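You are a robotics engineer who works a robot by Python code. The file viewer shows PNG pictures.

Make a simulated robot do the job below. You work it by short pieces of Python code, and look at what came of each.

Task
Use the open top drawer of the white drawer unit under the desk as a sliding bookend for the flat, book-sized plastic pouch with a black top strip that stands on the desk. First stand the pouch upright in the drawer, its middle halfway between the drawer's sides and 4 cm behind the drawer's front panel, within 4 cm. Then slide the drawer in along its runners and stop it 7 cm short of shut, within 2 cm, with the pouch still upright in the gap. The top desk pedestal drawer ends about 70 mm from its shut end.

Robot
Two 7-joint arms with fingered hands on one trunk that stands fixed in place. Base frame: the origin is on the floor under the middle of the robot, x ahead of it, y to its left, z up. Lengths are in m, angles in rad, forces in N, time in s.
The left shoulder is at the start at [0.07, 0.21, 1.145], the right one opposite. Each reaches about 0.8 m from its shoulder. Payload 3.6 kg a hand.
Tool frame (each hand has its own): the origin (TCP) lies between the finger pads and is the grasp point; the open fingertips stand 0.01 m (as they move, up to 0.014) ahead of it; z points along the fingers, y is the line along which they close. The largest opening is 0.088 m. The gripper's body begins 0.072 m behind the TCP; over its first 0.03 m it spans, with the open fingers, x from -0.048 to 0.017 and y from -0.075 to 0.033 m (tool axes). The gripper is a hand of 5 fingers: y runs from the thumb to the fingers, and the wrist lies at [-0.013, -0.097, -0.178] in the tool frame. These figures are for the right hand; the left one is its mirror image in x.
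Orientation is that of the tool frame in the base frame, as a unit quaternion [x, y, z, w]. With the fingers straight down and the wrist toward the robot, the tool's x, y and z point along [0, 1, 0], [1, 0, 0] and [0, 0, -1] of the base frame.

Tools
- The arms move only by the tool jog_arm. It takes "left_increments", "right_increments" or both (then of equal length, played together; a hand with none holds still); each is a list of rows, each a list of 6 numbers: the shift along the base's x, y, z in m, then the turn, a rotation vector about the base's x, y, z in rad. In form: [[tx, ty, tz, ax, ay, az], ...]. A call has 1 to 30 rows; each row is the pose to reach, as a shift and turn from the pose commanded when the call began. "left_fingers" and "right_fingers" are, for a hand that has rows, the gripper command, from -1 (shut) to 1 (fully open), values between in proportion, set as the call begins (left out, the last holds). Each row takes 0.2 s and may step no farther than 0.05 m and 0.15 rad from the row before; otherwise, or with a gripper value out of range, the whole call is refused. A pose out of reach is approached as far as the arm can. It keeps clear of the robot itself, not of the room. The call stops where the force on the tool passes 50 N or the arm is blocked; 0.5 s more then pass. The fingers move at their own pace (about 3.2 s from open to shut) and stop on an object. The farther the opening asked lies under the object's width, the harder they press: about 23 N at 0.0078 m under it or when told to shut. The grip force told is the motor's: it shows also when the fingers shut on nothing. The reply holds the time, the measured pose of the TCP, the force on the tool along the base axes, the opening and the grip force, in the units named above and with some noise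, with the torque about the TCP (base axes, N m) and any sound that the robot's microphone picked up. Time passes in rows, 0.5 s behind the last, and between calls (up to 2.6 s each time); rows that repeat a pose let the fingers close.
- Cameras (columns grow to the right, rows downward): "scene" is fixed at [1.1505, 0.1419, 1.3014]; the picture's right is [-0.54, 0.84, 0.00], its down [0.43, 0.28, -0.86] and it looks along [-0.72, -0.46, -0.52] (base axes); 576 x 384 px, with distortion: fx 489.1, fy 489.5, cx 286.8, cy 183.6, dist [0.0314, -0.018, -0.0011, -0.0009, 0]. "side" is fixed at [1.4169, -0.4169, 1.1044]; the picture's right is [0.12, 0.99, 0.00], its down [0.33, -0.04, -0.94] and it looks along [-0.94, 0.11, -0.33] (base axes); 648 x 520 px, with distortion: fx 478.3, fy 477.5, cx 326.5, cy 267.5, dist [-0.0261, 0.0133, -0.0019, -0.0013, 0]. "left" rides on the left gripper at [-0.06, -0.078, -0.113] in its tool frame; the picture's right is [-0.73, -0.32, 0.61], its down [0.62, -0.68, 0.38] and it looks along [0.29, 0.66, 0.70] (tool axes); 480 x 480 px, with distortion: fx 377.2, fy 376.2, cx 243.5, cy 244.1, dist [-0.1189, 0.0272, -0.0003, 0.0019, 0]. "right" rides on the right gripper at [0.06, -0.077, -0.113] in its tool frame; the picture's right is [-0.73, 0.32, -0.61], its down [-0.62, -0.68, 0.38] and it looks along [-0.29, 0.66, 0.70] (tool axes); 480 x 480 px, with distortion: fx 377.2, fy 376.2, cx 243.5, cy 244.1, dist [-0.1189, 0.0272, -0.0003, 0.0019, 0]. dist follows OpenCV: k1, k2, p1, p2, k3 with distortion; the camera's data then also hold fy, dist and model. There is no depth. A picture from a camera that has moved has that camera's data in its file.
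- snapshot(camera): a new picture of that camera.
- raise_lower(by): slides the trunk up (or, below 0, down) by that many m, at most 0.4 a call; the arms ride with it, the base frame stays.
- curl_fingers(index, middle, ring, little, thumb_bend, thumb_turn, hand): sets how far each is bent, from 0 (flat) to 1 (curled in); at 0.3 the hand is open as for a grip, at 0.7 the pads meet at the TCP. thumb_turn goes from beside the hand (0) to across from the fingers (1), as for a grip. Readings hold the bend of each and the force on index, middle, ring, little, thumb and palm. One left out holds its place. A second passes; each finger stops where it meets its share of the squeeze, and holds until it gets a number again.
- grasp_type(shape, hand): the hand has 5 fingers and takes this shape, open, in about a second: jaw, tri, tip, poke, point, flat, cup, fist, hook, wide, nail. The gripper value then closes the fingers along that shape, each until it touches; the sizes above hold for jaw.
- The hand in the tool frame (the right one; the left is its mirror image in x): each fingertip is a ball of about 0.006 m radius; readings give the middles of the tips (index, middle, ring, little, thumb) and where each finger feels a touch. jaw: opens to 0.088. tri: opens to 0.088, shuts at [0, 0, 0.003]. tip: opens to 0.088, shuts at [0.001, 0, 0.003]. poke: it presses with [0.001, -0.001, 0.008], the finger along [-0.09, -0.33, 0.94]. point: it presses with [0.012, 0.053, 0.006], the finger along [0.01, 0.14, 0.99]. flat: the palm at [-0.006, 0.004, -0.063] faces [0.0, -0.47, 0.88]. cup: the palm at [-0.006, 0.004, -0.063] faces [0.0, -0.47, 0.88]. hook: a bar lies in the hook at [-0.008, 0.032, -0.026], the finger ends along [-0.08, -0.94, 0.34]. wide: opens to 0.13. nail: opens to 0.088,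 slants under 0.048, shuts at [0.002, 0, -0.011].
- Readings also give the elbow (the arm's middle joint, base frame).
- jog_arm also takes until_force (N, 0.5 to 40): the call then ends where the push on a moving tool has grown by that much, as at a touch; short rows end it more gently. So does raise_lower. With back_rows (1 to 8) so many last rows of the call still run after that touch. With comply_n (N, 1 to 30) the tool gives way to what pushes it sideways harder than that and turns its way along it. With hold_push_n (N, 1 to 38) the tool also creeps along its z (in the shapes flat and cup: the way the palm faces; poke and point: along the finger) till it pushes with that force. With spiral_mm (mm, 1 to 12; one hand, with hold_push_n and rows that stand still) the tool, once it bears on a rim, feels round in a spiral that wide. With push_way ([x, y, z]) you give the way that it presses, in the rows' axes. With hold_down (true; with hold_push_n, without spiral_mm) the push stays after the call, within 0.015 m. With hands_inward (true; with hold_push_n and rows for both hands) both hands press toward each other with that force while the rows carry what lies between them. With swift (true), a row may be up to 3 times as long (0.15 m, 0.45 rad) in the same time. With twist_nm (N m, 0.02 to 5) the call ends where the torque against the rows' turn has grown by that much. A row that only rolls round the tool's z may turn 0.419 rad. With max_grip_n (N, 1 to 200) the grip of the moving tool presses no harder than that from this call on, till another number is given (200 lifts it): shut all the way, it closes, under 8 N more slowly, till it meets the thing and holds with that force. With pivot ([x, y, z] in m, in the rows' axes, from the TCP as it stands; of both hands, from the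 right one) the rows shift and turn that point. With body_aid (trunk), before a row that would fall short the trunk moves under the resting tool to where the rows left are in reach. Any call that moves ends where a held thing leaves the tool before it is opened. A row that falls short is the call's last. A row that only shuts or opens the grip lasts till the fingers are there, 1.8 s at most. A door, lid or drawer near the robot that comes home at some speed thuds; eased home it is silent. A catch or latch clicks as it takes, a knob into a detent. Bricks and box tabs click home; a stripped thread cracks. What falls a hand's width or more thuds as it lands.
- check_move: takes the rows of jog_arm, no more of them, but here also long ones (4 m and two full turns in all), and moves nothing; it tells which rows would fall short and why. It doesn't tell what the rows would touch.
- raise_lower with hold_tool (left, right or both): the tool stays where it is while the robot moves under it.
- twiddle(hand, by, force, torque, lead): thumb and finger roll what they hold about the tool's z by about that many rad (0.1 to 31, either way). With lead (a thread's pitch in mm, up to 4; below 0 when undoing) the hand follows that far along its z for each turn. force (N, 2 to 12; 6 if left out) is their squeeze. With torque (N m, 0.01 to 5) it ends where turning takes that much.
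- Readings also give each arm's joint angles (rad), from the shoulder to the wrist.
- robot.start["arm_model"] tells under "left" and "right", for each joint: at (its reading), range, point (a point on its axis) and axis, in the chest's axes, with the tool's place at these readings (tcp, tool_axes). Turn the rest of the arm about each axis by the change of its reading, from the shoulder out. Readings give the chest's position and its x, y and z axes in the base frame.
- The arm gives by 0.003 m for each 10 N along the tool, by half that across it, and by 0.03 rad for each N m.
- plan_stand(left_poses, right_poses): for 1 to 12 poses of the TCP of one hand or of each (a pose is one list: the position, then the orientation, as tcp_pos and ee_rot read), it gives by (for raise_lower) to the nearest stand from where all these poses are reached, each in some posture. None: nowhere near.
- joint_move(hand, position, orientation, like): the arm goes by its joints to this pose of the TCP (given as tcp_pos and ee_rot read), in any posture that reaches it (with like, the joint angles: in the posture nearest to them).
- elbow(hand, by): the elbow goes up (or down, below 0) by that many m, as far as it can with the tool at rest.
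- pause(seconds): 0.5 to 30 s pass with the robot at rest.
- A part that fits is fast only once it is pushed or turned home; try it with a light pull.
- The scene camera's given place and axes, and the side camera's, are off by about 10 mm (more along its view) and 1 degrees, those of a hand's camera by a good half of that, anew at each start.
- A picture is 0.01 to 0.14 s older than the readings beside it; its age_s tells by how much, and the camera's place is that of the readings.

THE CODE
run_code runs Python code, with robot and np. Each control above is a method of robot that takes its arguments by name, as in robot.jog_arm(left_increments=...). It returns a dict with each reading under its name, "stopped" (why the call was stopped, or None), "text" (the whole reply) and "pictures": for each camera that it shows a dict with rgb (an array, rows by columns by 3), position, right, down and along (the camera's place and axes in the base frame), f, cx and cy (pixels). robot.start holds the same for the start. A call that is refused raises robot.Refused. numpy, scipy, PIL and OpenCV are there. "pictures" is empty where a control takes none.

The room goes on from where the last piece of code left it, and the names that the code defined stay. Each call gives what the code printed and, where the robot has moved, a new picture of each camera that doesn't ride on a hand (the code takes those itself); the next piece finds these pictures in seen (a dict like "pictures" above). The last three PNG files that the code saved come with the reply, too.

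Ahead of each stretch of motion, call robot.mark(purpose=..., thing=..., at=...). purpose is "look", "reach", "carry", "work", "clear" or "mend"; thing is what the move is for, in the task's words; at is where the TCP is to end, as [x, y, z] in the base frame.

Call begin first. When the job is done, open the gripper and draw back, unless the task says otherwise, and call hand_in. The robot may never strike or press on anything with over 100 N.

Request:
begin()

```text
The code runs in /workdir/runs/start0.
t: 0.0
left_tcp_pos: [0.5818, -0.0377, 1.1444]
left_ee_rot: [0.707, 0.707, 0.0, -0.001]
left_contact_force: [0.9, -0.2, 0.1]
left_wrist_torque: [0.0, -0.03, 0.01]
left_gripper_width: 0.0877
left_finger_force: 0.1
left_shape: jaw
left_bend: [0.3, 0.3, 0.3, 0.3, 0.3, 0.97]
left_finger forces: [0.1, 0.1, 0.1, 0.1, 0.0, 0.0]
left_fingertips: [[-0.0056, 0.0493, 0.0015], [0.0094, 0.0498, 0.0027], [0.0233, 0.0499, 0.0001], [0.0367, 0.0478, -0.0165], [-0.0003, -0.0499, 0.0017]]
left_joint angles: [2.042, 0.162, -1.665, 1.326, 1.431, -1.412, 1.182]
left_elbow: [0.3461, 0.2291, 1.2818]
right_tcp_pos: [0.3142, -0.4045, 0.9831]
right_ee_rot: [0.708, 0.706, -0.001, -0.001]
right_contact_force: [-0.1, -0.2, 0.0]
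right_wrist_torque: [0.01, 0.01, 0.03]
right_gripper_width: 0.0879
right_finger_force: 0.1
right_shape: jaw
right_bend: [0.3, 0.3, 0.3, 0.3, 0.3, 0.97]
right_finger forces: [0.0, 0.0, 0.1, 0.0, 0.1, 0.1]
right_fingertips: [[0.0049, 0.0492, 0.0017], [-0.0088, 0.0497, 0.0035], [-0.0232, 0.0498, 0.0007], [-0.037, 0.0478, -0.0163], [0.0005, -0.0501, 0.0006]]
right_joint angles: [0.243, 2.557, -0.897, 2.47, 0.436, -0.028, 1.684]
right_elbow: [0.0285, -0.4001, 1.3858]
trunk travel left (down, up): [-0.68, 0.26]
chest position: [0.0024, -0.0015, 1.1448]
chest axes: [[1.0, -0.0004, -0.0021], [0.0004, 1.0, 0.0013], [0.0021, -0.0013, 1.0]]
at 0 s; pictures: scene, side
```

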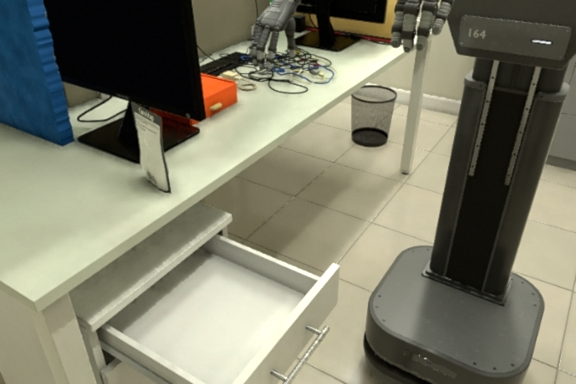

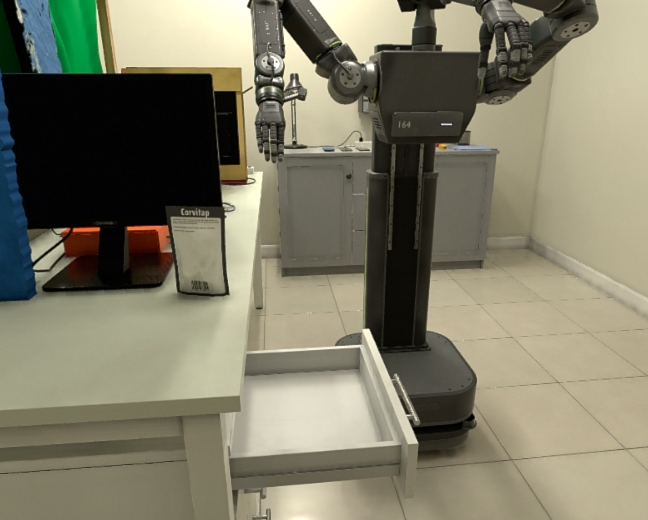

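```python
import cv2, pickle
from PIL import Image
S=robot.start
print(S.keys())
for k,p in S['pictures'].items():
    print(k,{a:(b if a!='rgb' else b.shape) for a,b in p.items()})
print(S['arm_model'])
def save(p,name,s=2,crop=None):
    im=p['rgb'] if isinstance(p,dict) else p
    if crop: im=im[crop[1]:crop[3],crop[0]:crop[2]]
    Image.fromarray(np.asarray(im,dtype=np.uint8)).resize((int(im.shape[1]*s),int(im.shape[0]*s)),Image.BICUBIC).save(name)
r=robot.snapshot(camera='right'); l=robot.snapshot(camera='left')
print(r.keys())
R0=r['pictures']['right'];L0=l['pictures']['left']
save(np.hstack([R0['rgb'],L0['rgb']]),'h.png',1.6)
save(S['pictures']['scene'],'a.png',2.5);save(S['pictures']['side'],'b.png',2.2)
```

```text
dict_keys(['stopped', 'text', 't', 'left_tcp_pos', 'left_ee_rot', 'left_contact_force', 'left_wrist_torque', 'left_gripper_width', 'left_finger_force', 'left_shape', 'left_bend', 'left_finger forces', 'left_fingertips', 'left_joint angles', 'left_elbow', 'right_tcp_pos', 'right_ee_rot', 'right_contact_force', 'right_wrist_torque', 'right_gripper_width', 'right_finger_force', 'right_shape', 'right_bend', 'right_finger forces', 'right_fingertips', 'right_joint angles', 'right_elbow', 'trunk travel left (down, up)', 'chest position', 'chest axes', 'pictures', 'arm_model'])
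scene {'position': array([1.1505, 0.1419, 1.3014]), 'right': array([-0.5427,  0.8399,  0.    ]), 'down': array([ 0.4344,  0.2807, -0.8559]), 'along': array([-0.7189, -0.4645, -0.5172]), 'f': 489.1, 'cx': 286.8, 'cy': 183.6, 'fy': 489.5, 'dist': array([ 0.0314, -0.018 , -0.0011, -0.0009,  0.    ]), 'model': 'radial', 'age_s': 0.048, 'rgb': (384, 576, 3)}
right {'position': array([ 0.2379, -0.3441,  1.0963]), 'right': array([ 0.3231, -0.7272,  0.6056]), 'down': array([-0.683 , -0.6222, -0.3826]), 'along': array([ 0.655 , -0.2901, -0.6977]), 'f': 377.2, 'cx': 243.5, 'cy': 244.1, 'fy': 376.2, 'dist': array([-0.1189,  0.0272, -0.0003,  0.0019,  0.    ]), 'model': 'radial', 'age_s': 0.026, 'rgb': (480, 480, 3)}
left {'position': array([ 0.5054, -0.0959,  1.2579]), 'right': array([-0.3243, -0.7239, -0.609 ]), 'down': array([-0.6802,  0.6258, -0.3817]), 'along': array([ 0.6574,  0.2905, -0.6953]), 'f': 377.2, 'cx': 243.5, 'cy': 244.1, 'fy': 376.2, 'dist': array([-0.1189,  0.0272, -0.0003,  0.0019,  0.    ]), 'model': 'radial', 'age_s': 0.043, 'rgb': (480, 480, 3)}
side {'position': array([ 1.4169, -0.4169,  1.1044]), 'right': array([0.1173, 0.9931, 0.    ]), 'down': array([ 0.3311, -0.0391, -0.9428]), 'along': array([-0.9363,  0.1106, -0.3333]), 'f': 478.3, 'cx': 326.5, 'cy': 267.5, 'fy': 477.5, 'dist': array([-0.0261,  0.0133, -0.0019, -0.0013,  0.    ]), 'model': 'radial', 'age_s': 0.025, 'rgb': (520, 648, 3)}
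{'left': {'at': [2.04273, 0.16301, -1.66452, 1.32593, 1.43134, -1.41127, 1.18211], 'range': [[-1.15192, 2.96706], [-0.40143, 2.56563], [-2.56563, 2.56563], [0.03491, 2.51327], [-2.86234, 2.86234], [-1.41372, 1.41372], [-3.00197, 3.00197]], 'point': [[0.0676, 0.1439, 0.0001], [0.0676, 0.2118, 0.0], [0.1484, 0.2268, 0.0414], [0.3424, 0.2332, 0.1379], [0.4026, 0.1596, 0.1601], [0.4805, -0.0213, 0.1801], [0.5138, -0.0214, 0.1363]], 'axis': [[0.0, -1.0, 0.0013], [-0.4564, 0.0012, 0.8898], [-0.878, -0.1629, -0.4501], [0.4409, 0.0912, -0.8929], [-0.3938, 0.9136, -0.1011], [-0.7374, -0.3797, -0.5586], [-0.6043, 0.0015, 0.7968]], 'slides': [False, False, False, False, False, False, False], 'tcp': [0.578, -0.0343, 0.0026], 'tool_axes': [[0.0002, 1.0, -0.0017], [1.0, -0.0002, 0.0031], [0.0031, -0.0017, -1.0]]}, 'right': {'at': [0.24295, 2.55673, -0.8964, 2.46912, 0.43563, -0.02723, 1.68354], 'range': [[-1.15192, 2.96706], [-0.40143, 2.56563], [-2.56563, 2.56563], [0.03491, 2.51327], [-2.86234, 2.86234], [-1.41372, 1.41372], [-3.00197, 3.00197]], 'point': [[0.0676, -0.1408, 0.0005], [0.0676, -0.2088, 0.0006], [0.049, -0.2595, 0.0751], [0.0262, -0.3968, 0.2412], [0.0947, -0.4193, 0.1754], [0.2137, -0.4143, 0.0171], [0.2469, -0.4144, -0.0267]], 'axis': [[0.0, -1.0, 0.0013], [-0.9701, -0.0003, -0.2427], [-0.2023, -0.551, 0.8096], [0.674, 0.5214, 0.5233], [0.6008, 0.0251, -0.799], [0.7924, 0.1128, 0.5995], [0.6035, -0.0018, -0.7974]], 'slides': [False, False, False, False, False, False, False], 'tcp': [0.311, -0.4021, -0.1605], 'tool_axes': [[0.001, 1.0, -0.0016], [1.0, -0.001, 0.0021], [0.0021, -0.0016, -1.0]]}}
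dict_keys(['stopped', 'text', 'taken', 'pictures'])
at 0 s; pictures: h.png, a.png, b.png
```

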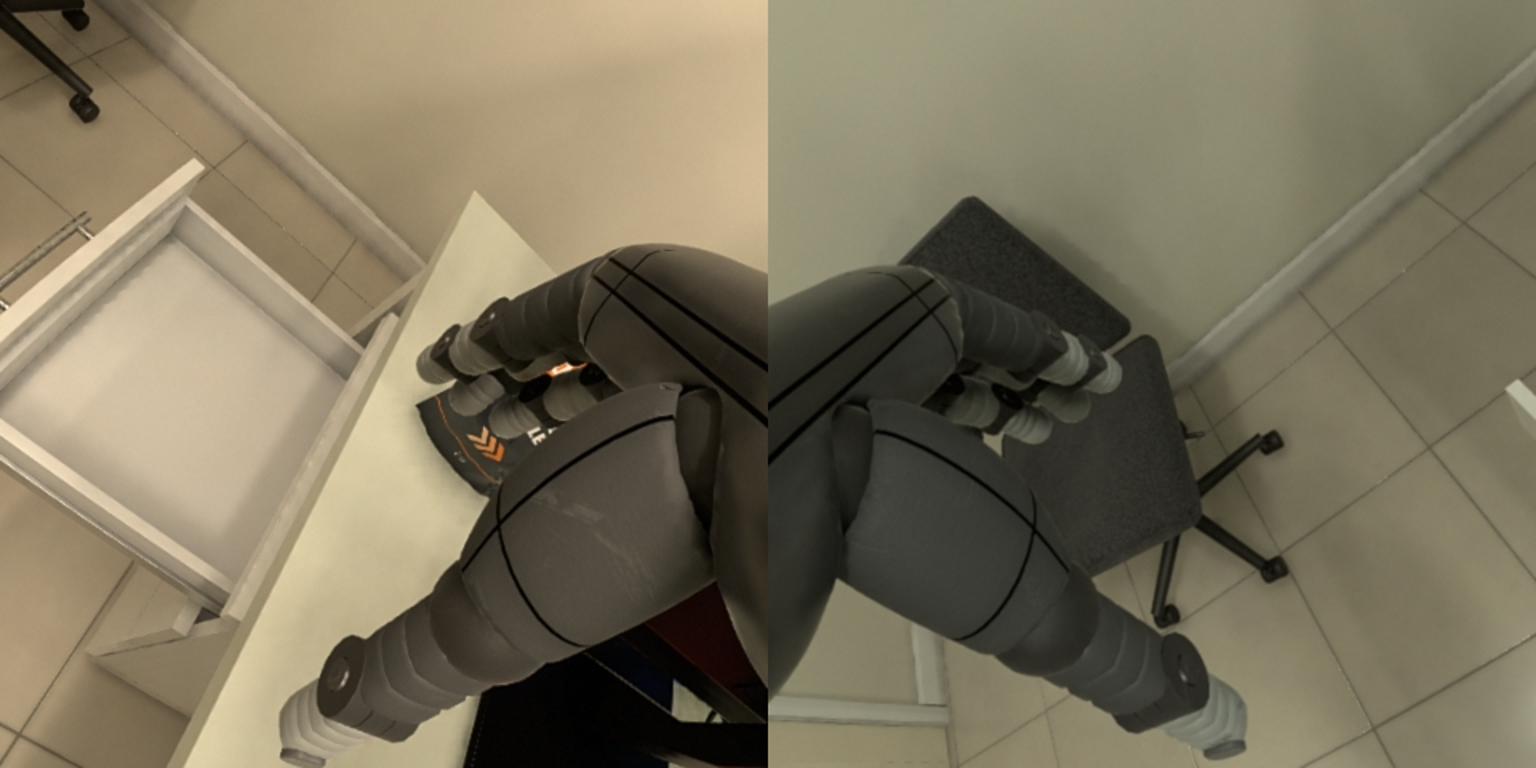

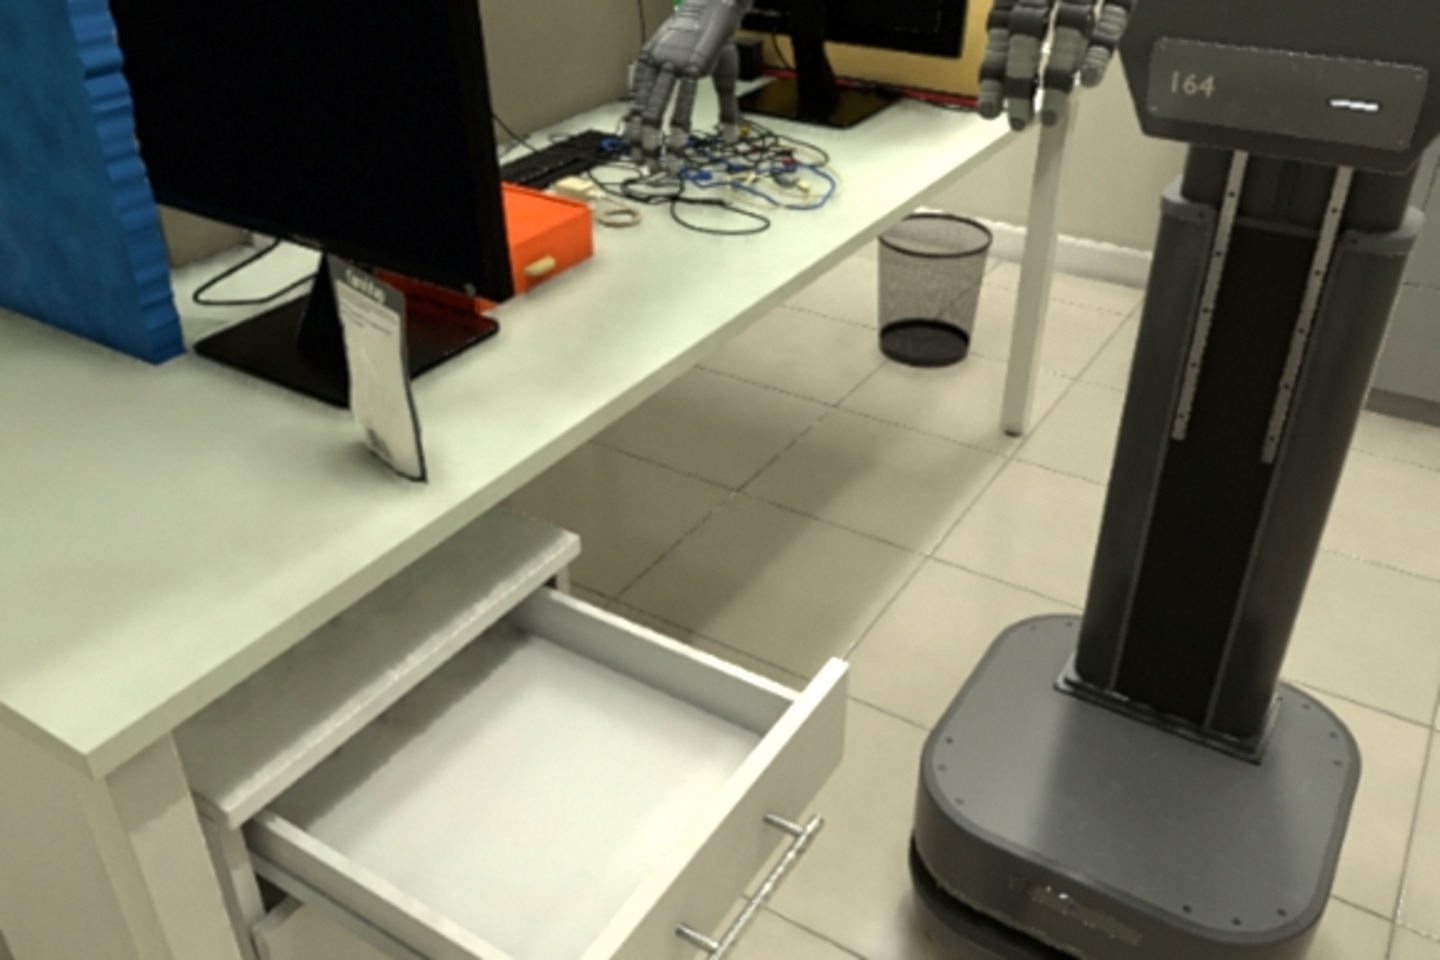

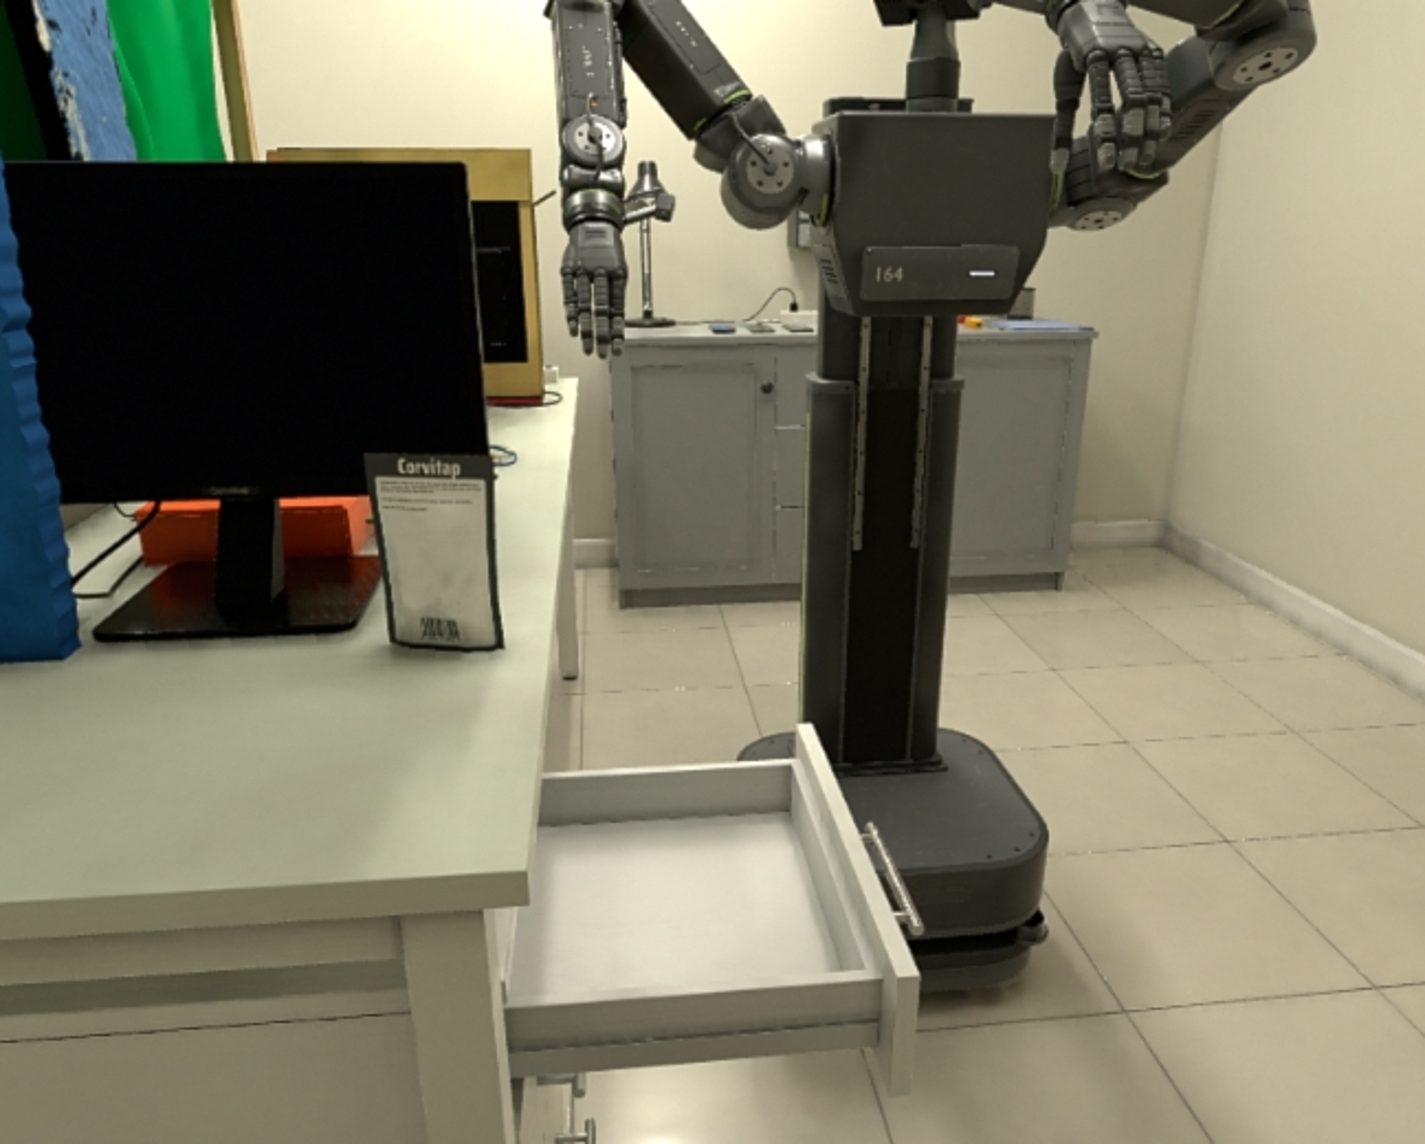

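```python
from scipy.spatial.transform import Rotation as Rot
from PIL import ImageDraw
SC=S['pictures']['scene'];SI=S['pictures']['side']
def K(p): return np.array([[p['f'],0,p['cx']],[0,p['fy'],p['cy']],[0,0,1]])
def ray(p,uv):
    n=cv2.undistortPoints(np.array([[uv]],float),K(p),np.array(p['dist']))[0,0]
    d=n[0]*np.array(p['right'])+n[1]*np.array(p['down'])+np.array(p['along'])
    return np.array(p['position']),d/np.linalg.norm(d)
def proj(p,X):
    X=np.atleast_2d(X)-p['position']; M=np.array([p['right'],p['down'],p['along']])
    return cv2.projectPoints((X@M.T).astype(float),np.zeros(3),np.zeros(3),K(p),np.array(p['dist']))[0][:,0]
def tri(*obs):
    A=np.zeros((3,3));b=np.zeros(3);rs=[]
    for p,uv in obs:
        o,d=ray(p,uv);M=np.eye(3)-np.outer(d,d);A+=M;b+=M@o;rs.append((o,M))
    X=np.linalg.solve(A,b)
    return X.round(4),[round(float(np.linalg.norm(M@(X-o))),4) for o,M in rs]
def onp(p,uv,v,ax=2):
    o,d=ray(p,uv);return (o+d*(v-o[ax])/d[ax]).round(4)
def zoom(p,name,crop,s=6,step=10,pts=None,gam=1.0):
    im=np.asarray(p['rgb'])[crop[1]:crop[3],crop[0]:crop[2]]
    im=(255*(im/255.)**gam).astype(np.uint8)
    I=Image.fromarray(im).resize((im.shape[1]*s,im.shape[0]*s),Image.BICUBIC);D=ImageDraw.Draw(I)
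    for u in range((crop[0]//step+1)*step,crop[2],step):
        x=(u-crop[0]+.5)*s;D.line([x,0,x,8],fill='red');D.text((x+2,8),str(u),fill='red')
        for v in range((crop[1]//step+1)*step,crop[3],step):
            y=(v-crop[1]+.5)*s;D.ellipse([x-1,y-1,x+1,y+1],fill='red')
    for v in range((crop[1]//step+1)*step,crop[3],step):
        y=(v-crop[1]+.5)*s;D.line([0,y,8,y],fill='red');D.text((10,y-5),str(v),fill='red')
    if pts is not None:
        for u,v in pts:
            x=(u-crop[0]+.5)*s;y=(v-crop[1]+.5)*s;D.ellipse([x-3,y-3,x+3,y+3],outline='cyan')
    I.save(name)
zoom(SC,'a.png',(60,190,360,384),4,20)
zoom(SI,'b.png',(200,310,440,520),5,20)
zoom(R0,'c.png',(0,80,330,440),4,20)
```

```text
at 0 s; pictures: a.png, b.png, c.png
```

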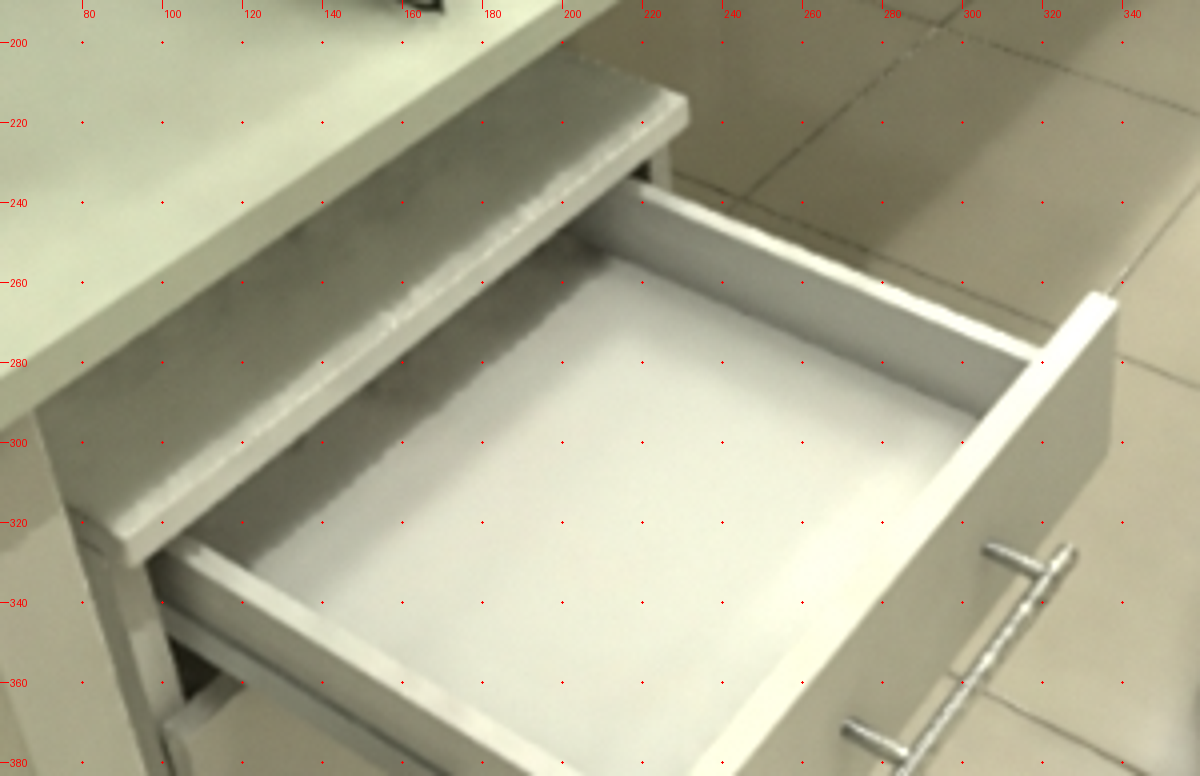

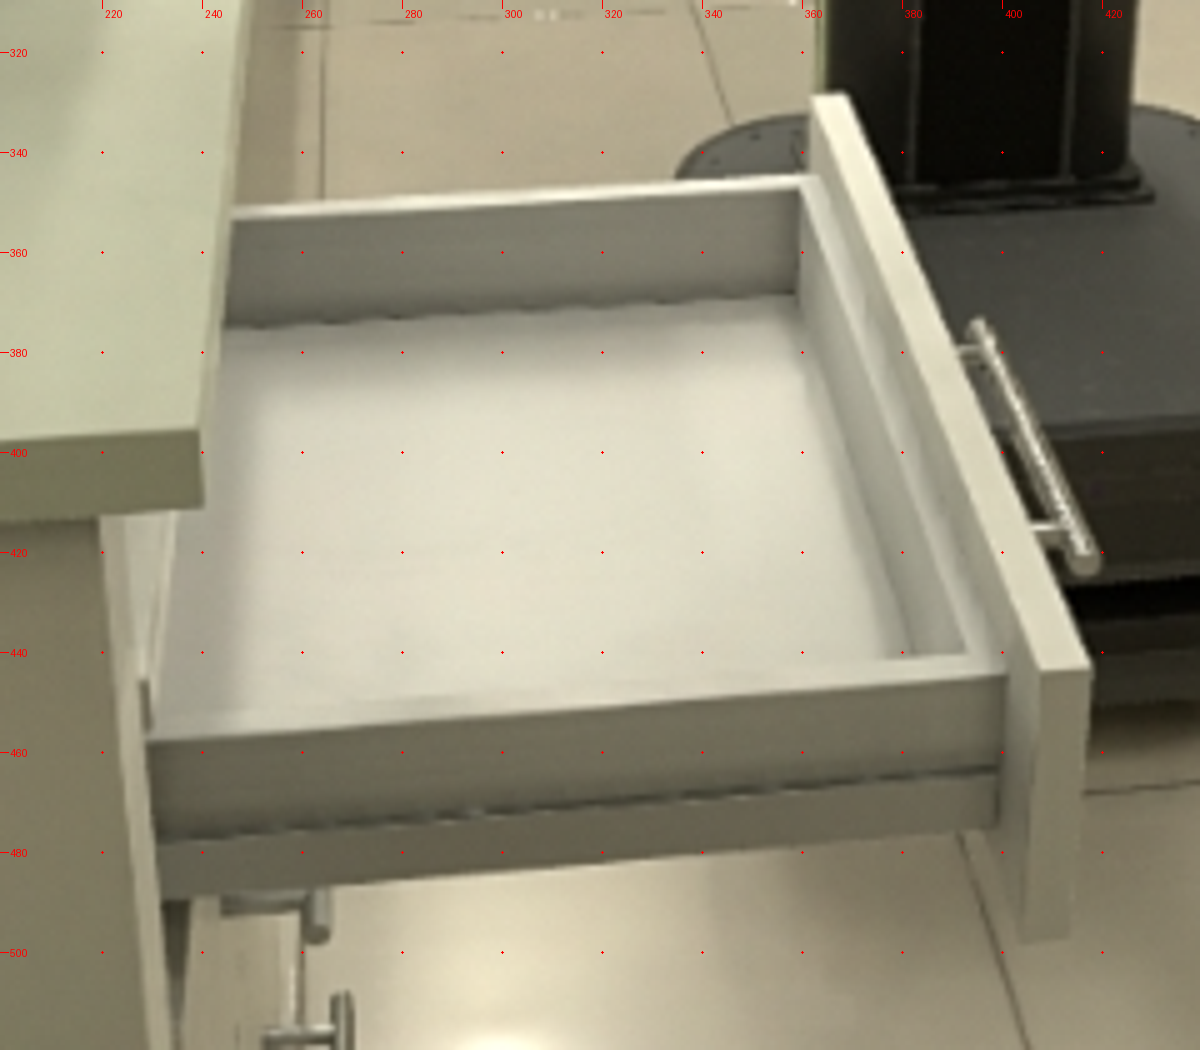

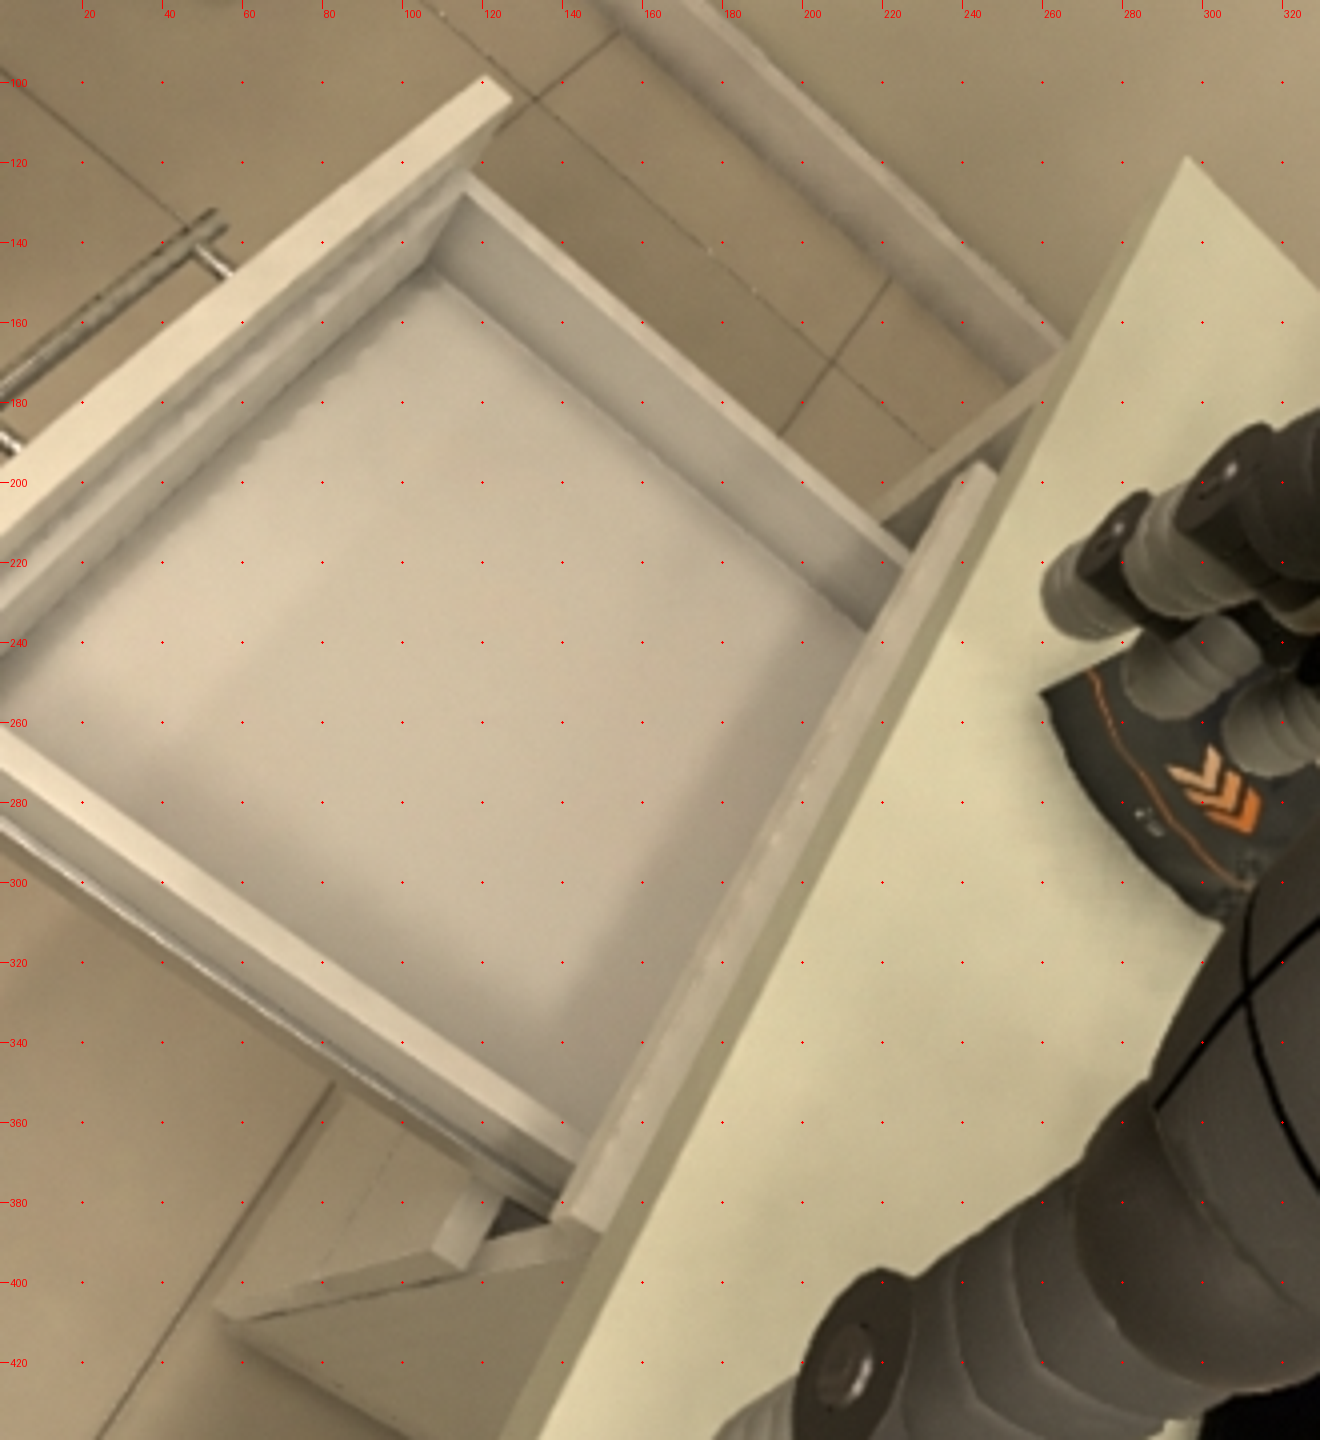

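```python
zoom(SC,'a.png',(110,85,215,205),9,10,gam=.6)
zoom(SI,'b.png',(150,190,260,310),9,10,gam=.6)
zoom(R0,'c.png',(245,195,400,330),7,10,gam=.6)
```

```text
at 0 s; pictures: a.png, b.png, c.png
```

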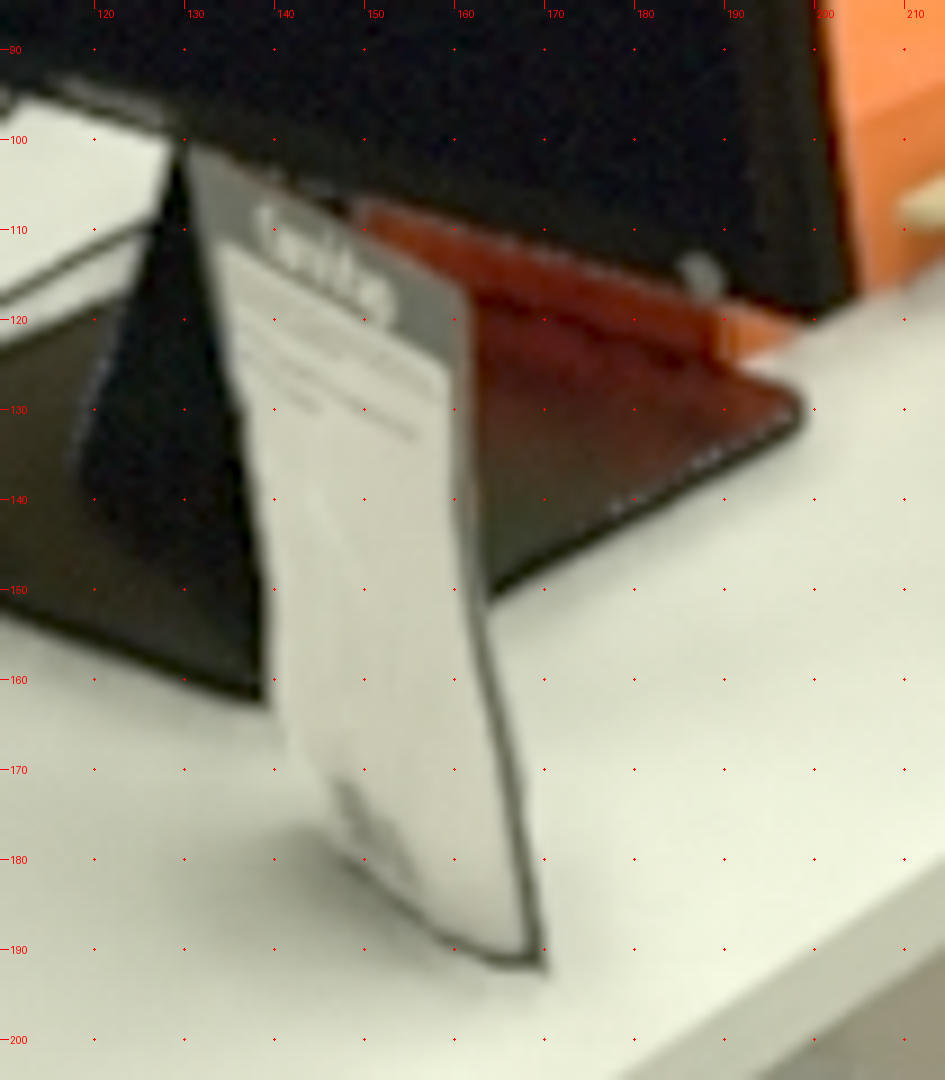

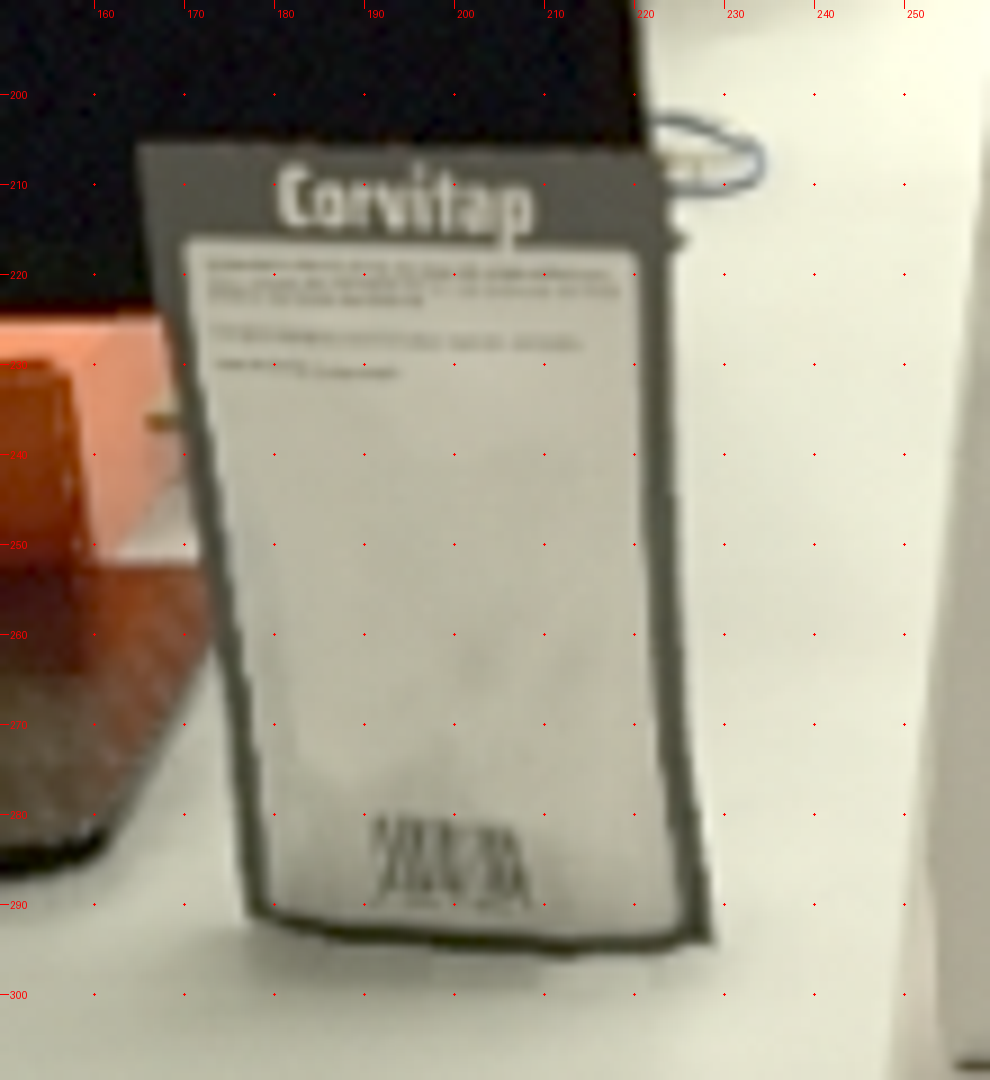

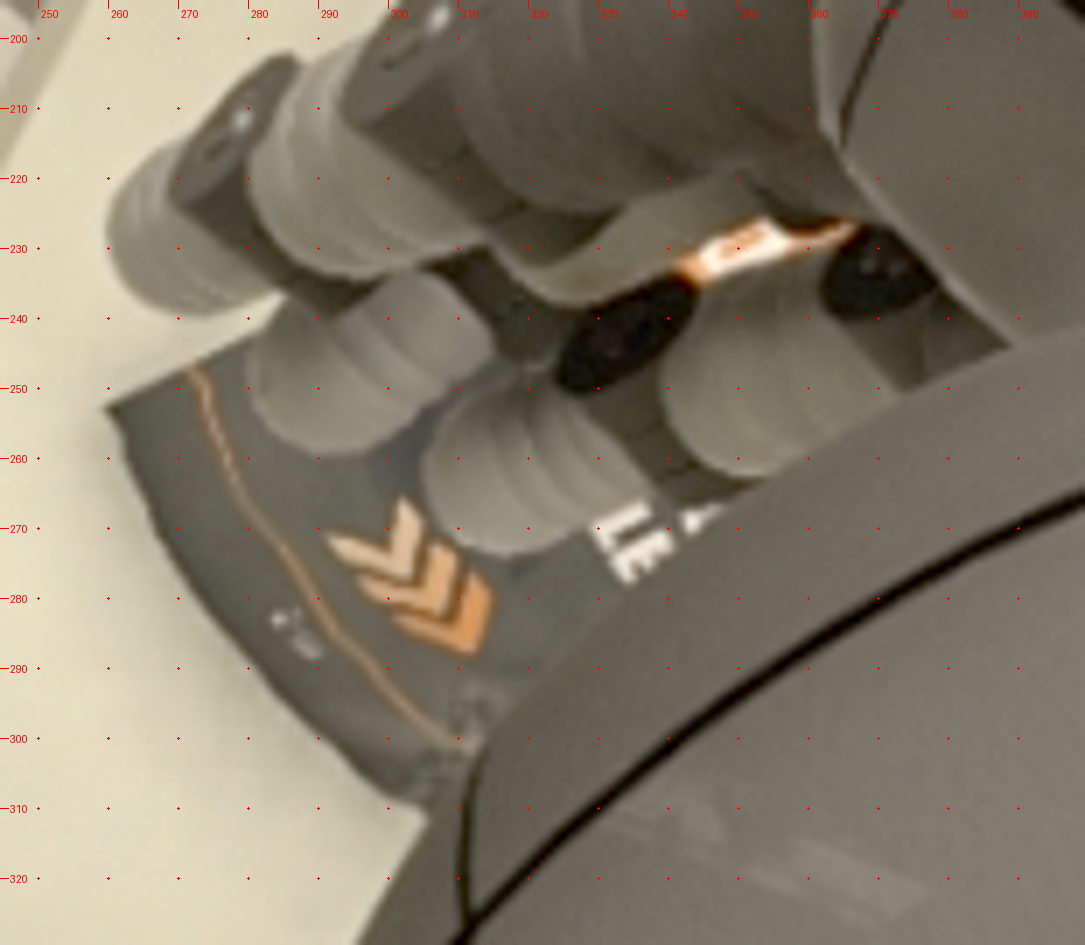

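```python
def tips(r,h):
    return np.array(r[h+'_tcp_pos'])+Rot.from_quat(r[h+'_ee_rot']).apply(np.array(r[h+'_fingertips']))
TR=tips(S,'right');TL=tips(S,'left')
for p in (SC,SI): print(proj(p,TR).round(1),proj(p,TL).round(1))
print(proj(R0,TR).round(1))
zoom(SC,'a1.png',(240,20,310,80),9,10,pts=proj(SC,TR),gam=.7)
zoom(SC,'a2.png',(385,0,455,60),9,10,pts=proj(SC,TL),gam=.7)
zoom(SI,'b1.png',(235,115,305,175),9,10,pts=proj(SI,TR),gam=.7)
zoom(SI,'b2.png',(470,35,540,95),9,10,pts=proj(SI,TL),gam=.7)
ld=lambda n:np.array(Image.open(n))
Image.fromarray(np.vstack([np.hstack([ld('a1.png'),ld('a2.png')]),np.hstack([ld('b1.png'),ld('b2.png')])])).save('a.png')
zoom(R0,'b.png',(150,180,400,480),4,20,pts=proj(R0,TR),gam=.7)
zoom(SC,'c.png',(0,270,140,384),7,10)
```

```text
[[272.9  73.8]
 [267.2  73.5]
 [261.3  70.9]
 [256.1  61.3]
 [297.3  60.2]] [[401.3  54.8]
 [414.1  58.1]
 [426.8  57.8]
 [442.4  43.5]
 [435.4  35.6]]
[[277.  159.2]
 [270.6 160.2]
 [263.8 159. ]
 [257.  150.9]
 [274.3 153.6]] [[499.8  74.1]
 [508.6  75. ]
 [517.   73.3]
 [525.5  62.4]
 [477.5  76.8]]
[[267.5 229.2]
 [285.2 247.8]
 [309.2 263.5]
 [353.7 271.6]
 [189.7 443.9]]
at 0 s; pictures: a.png, b.png, c.png
```

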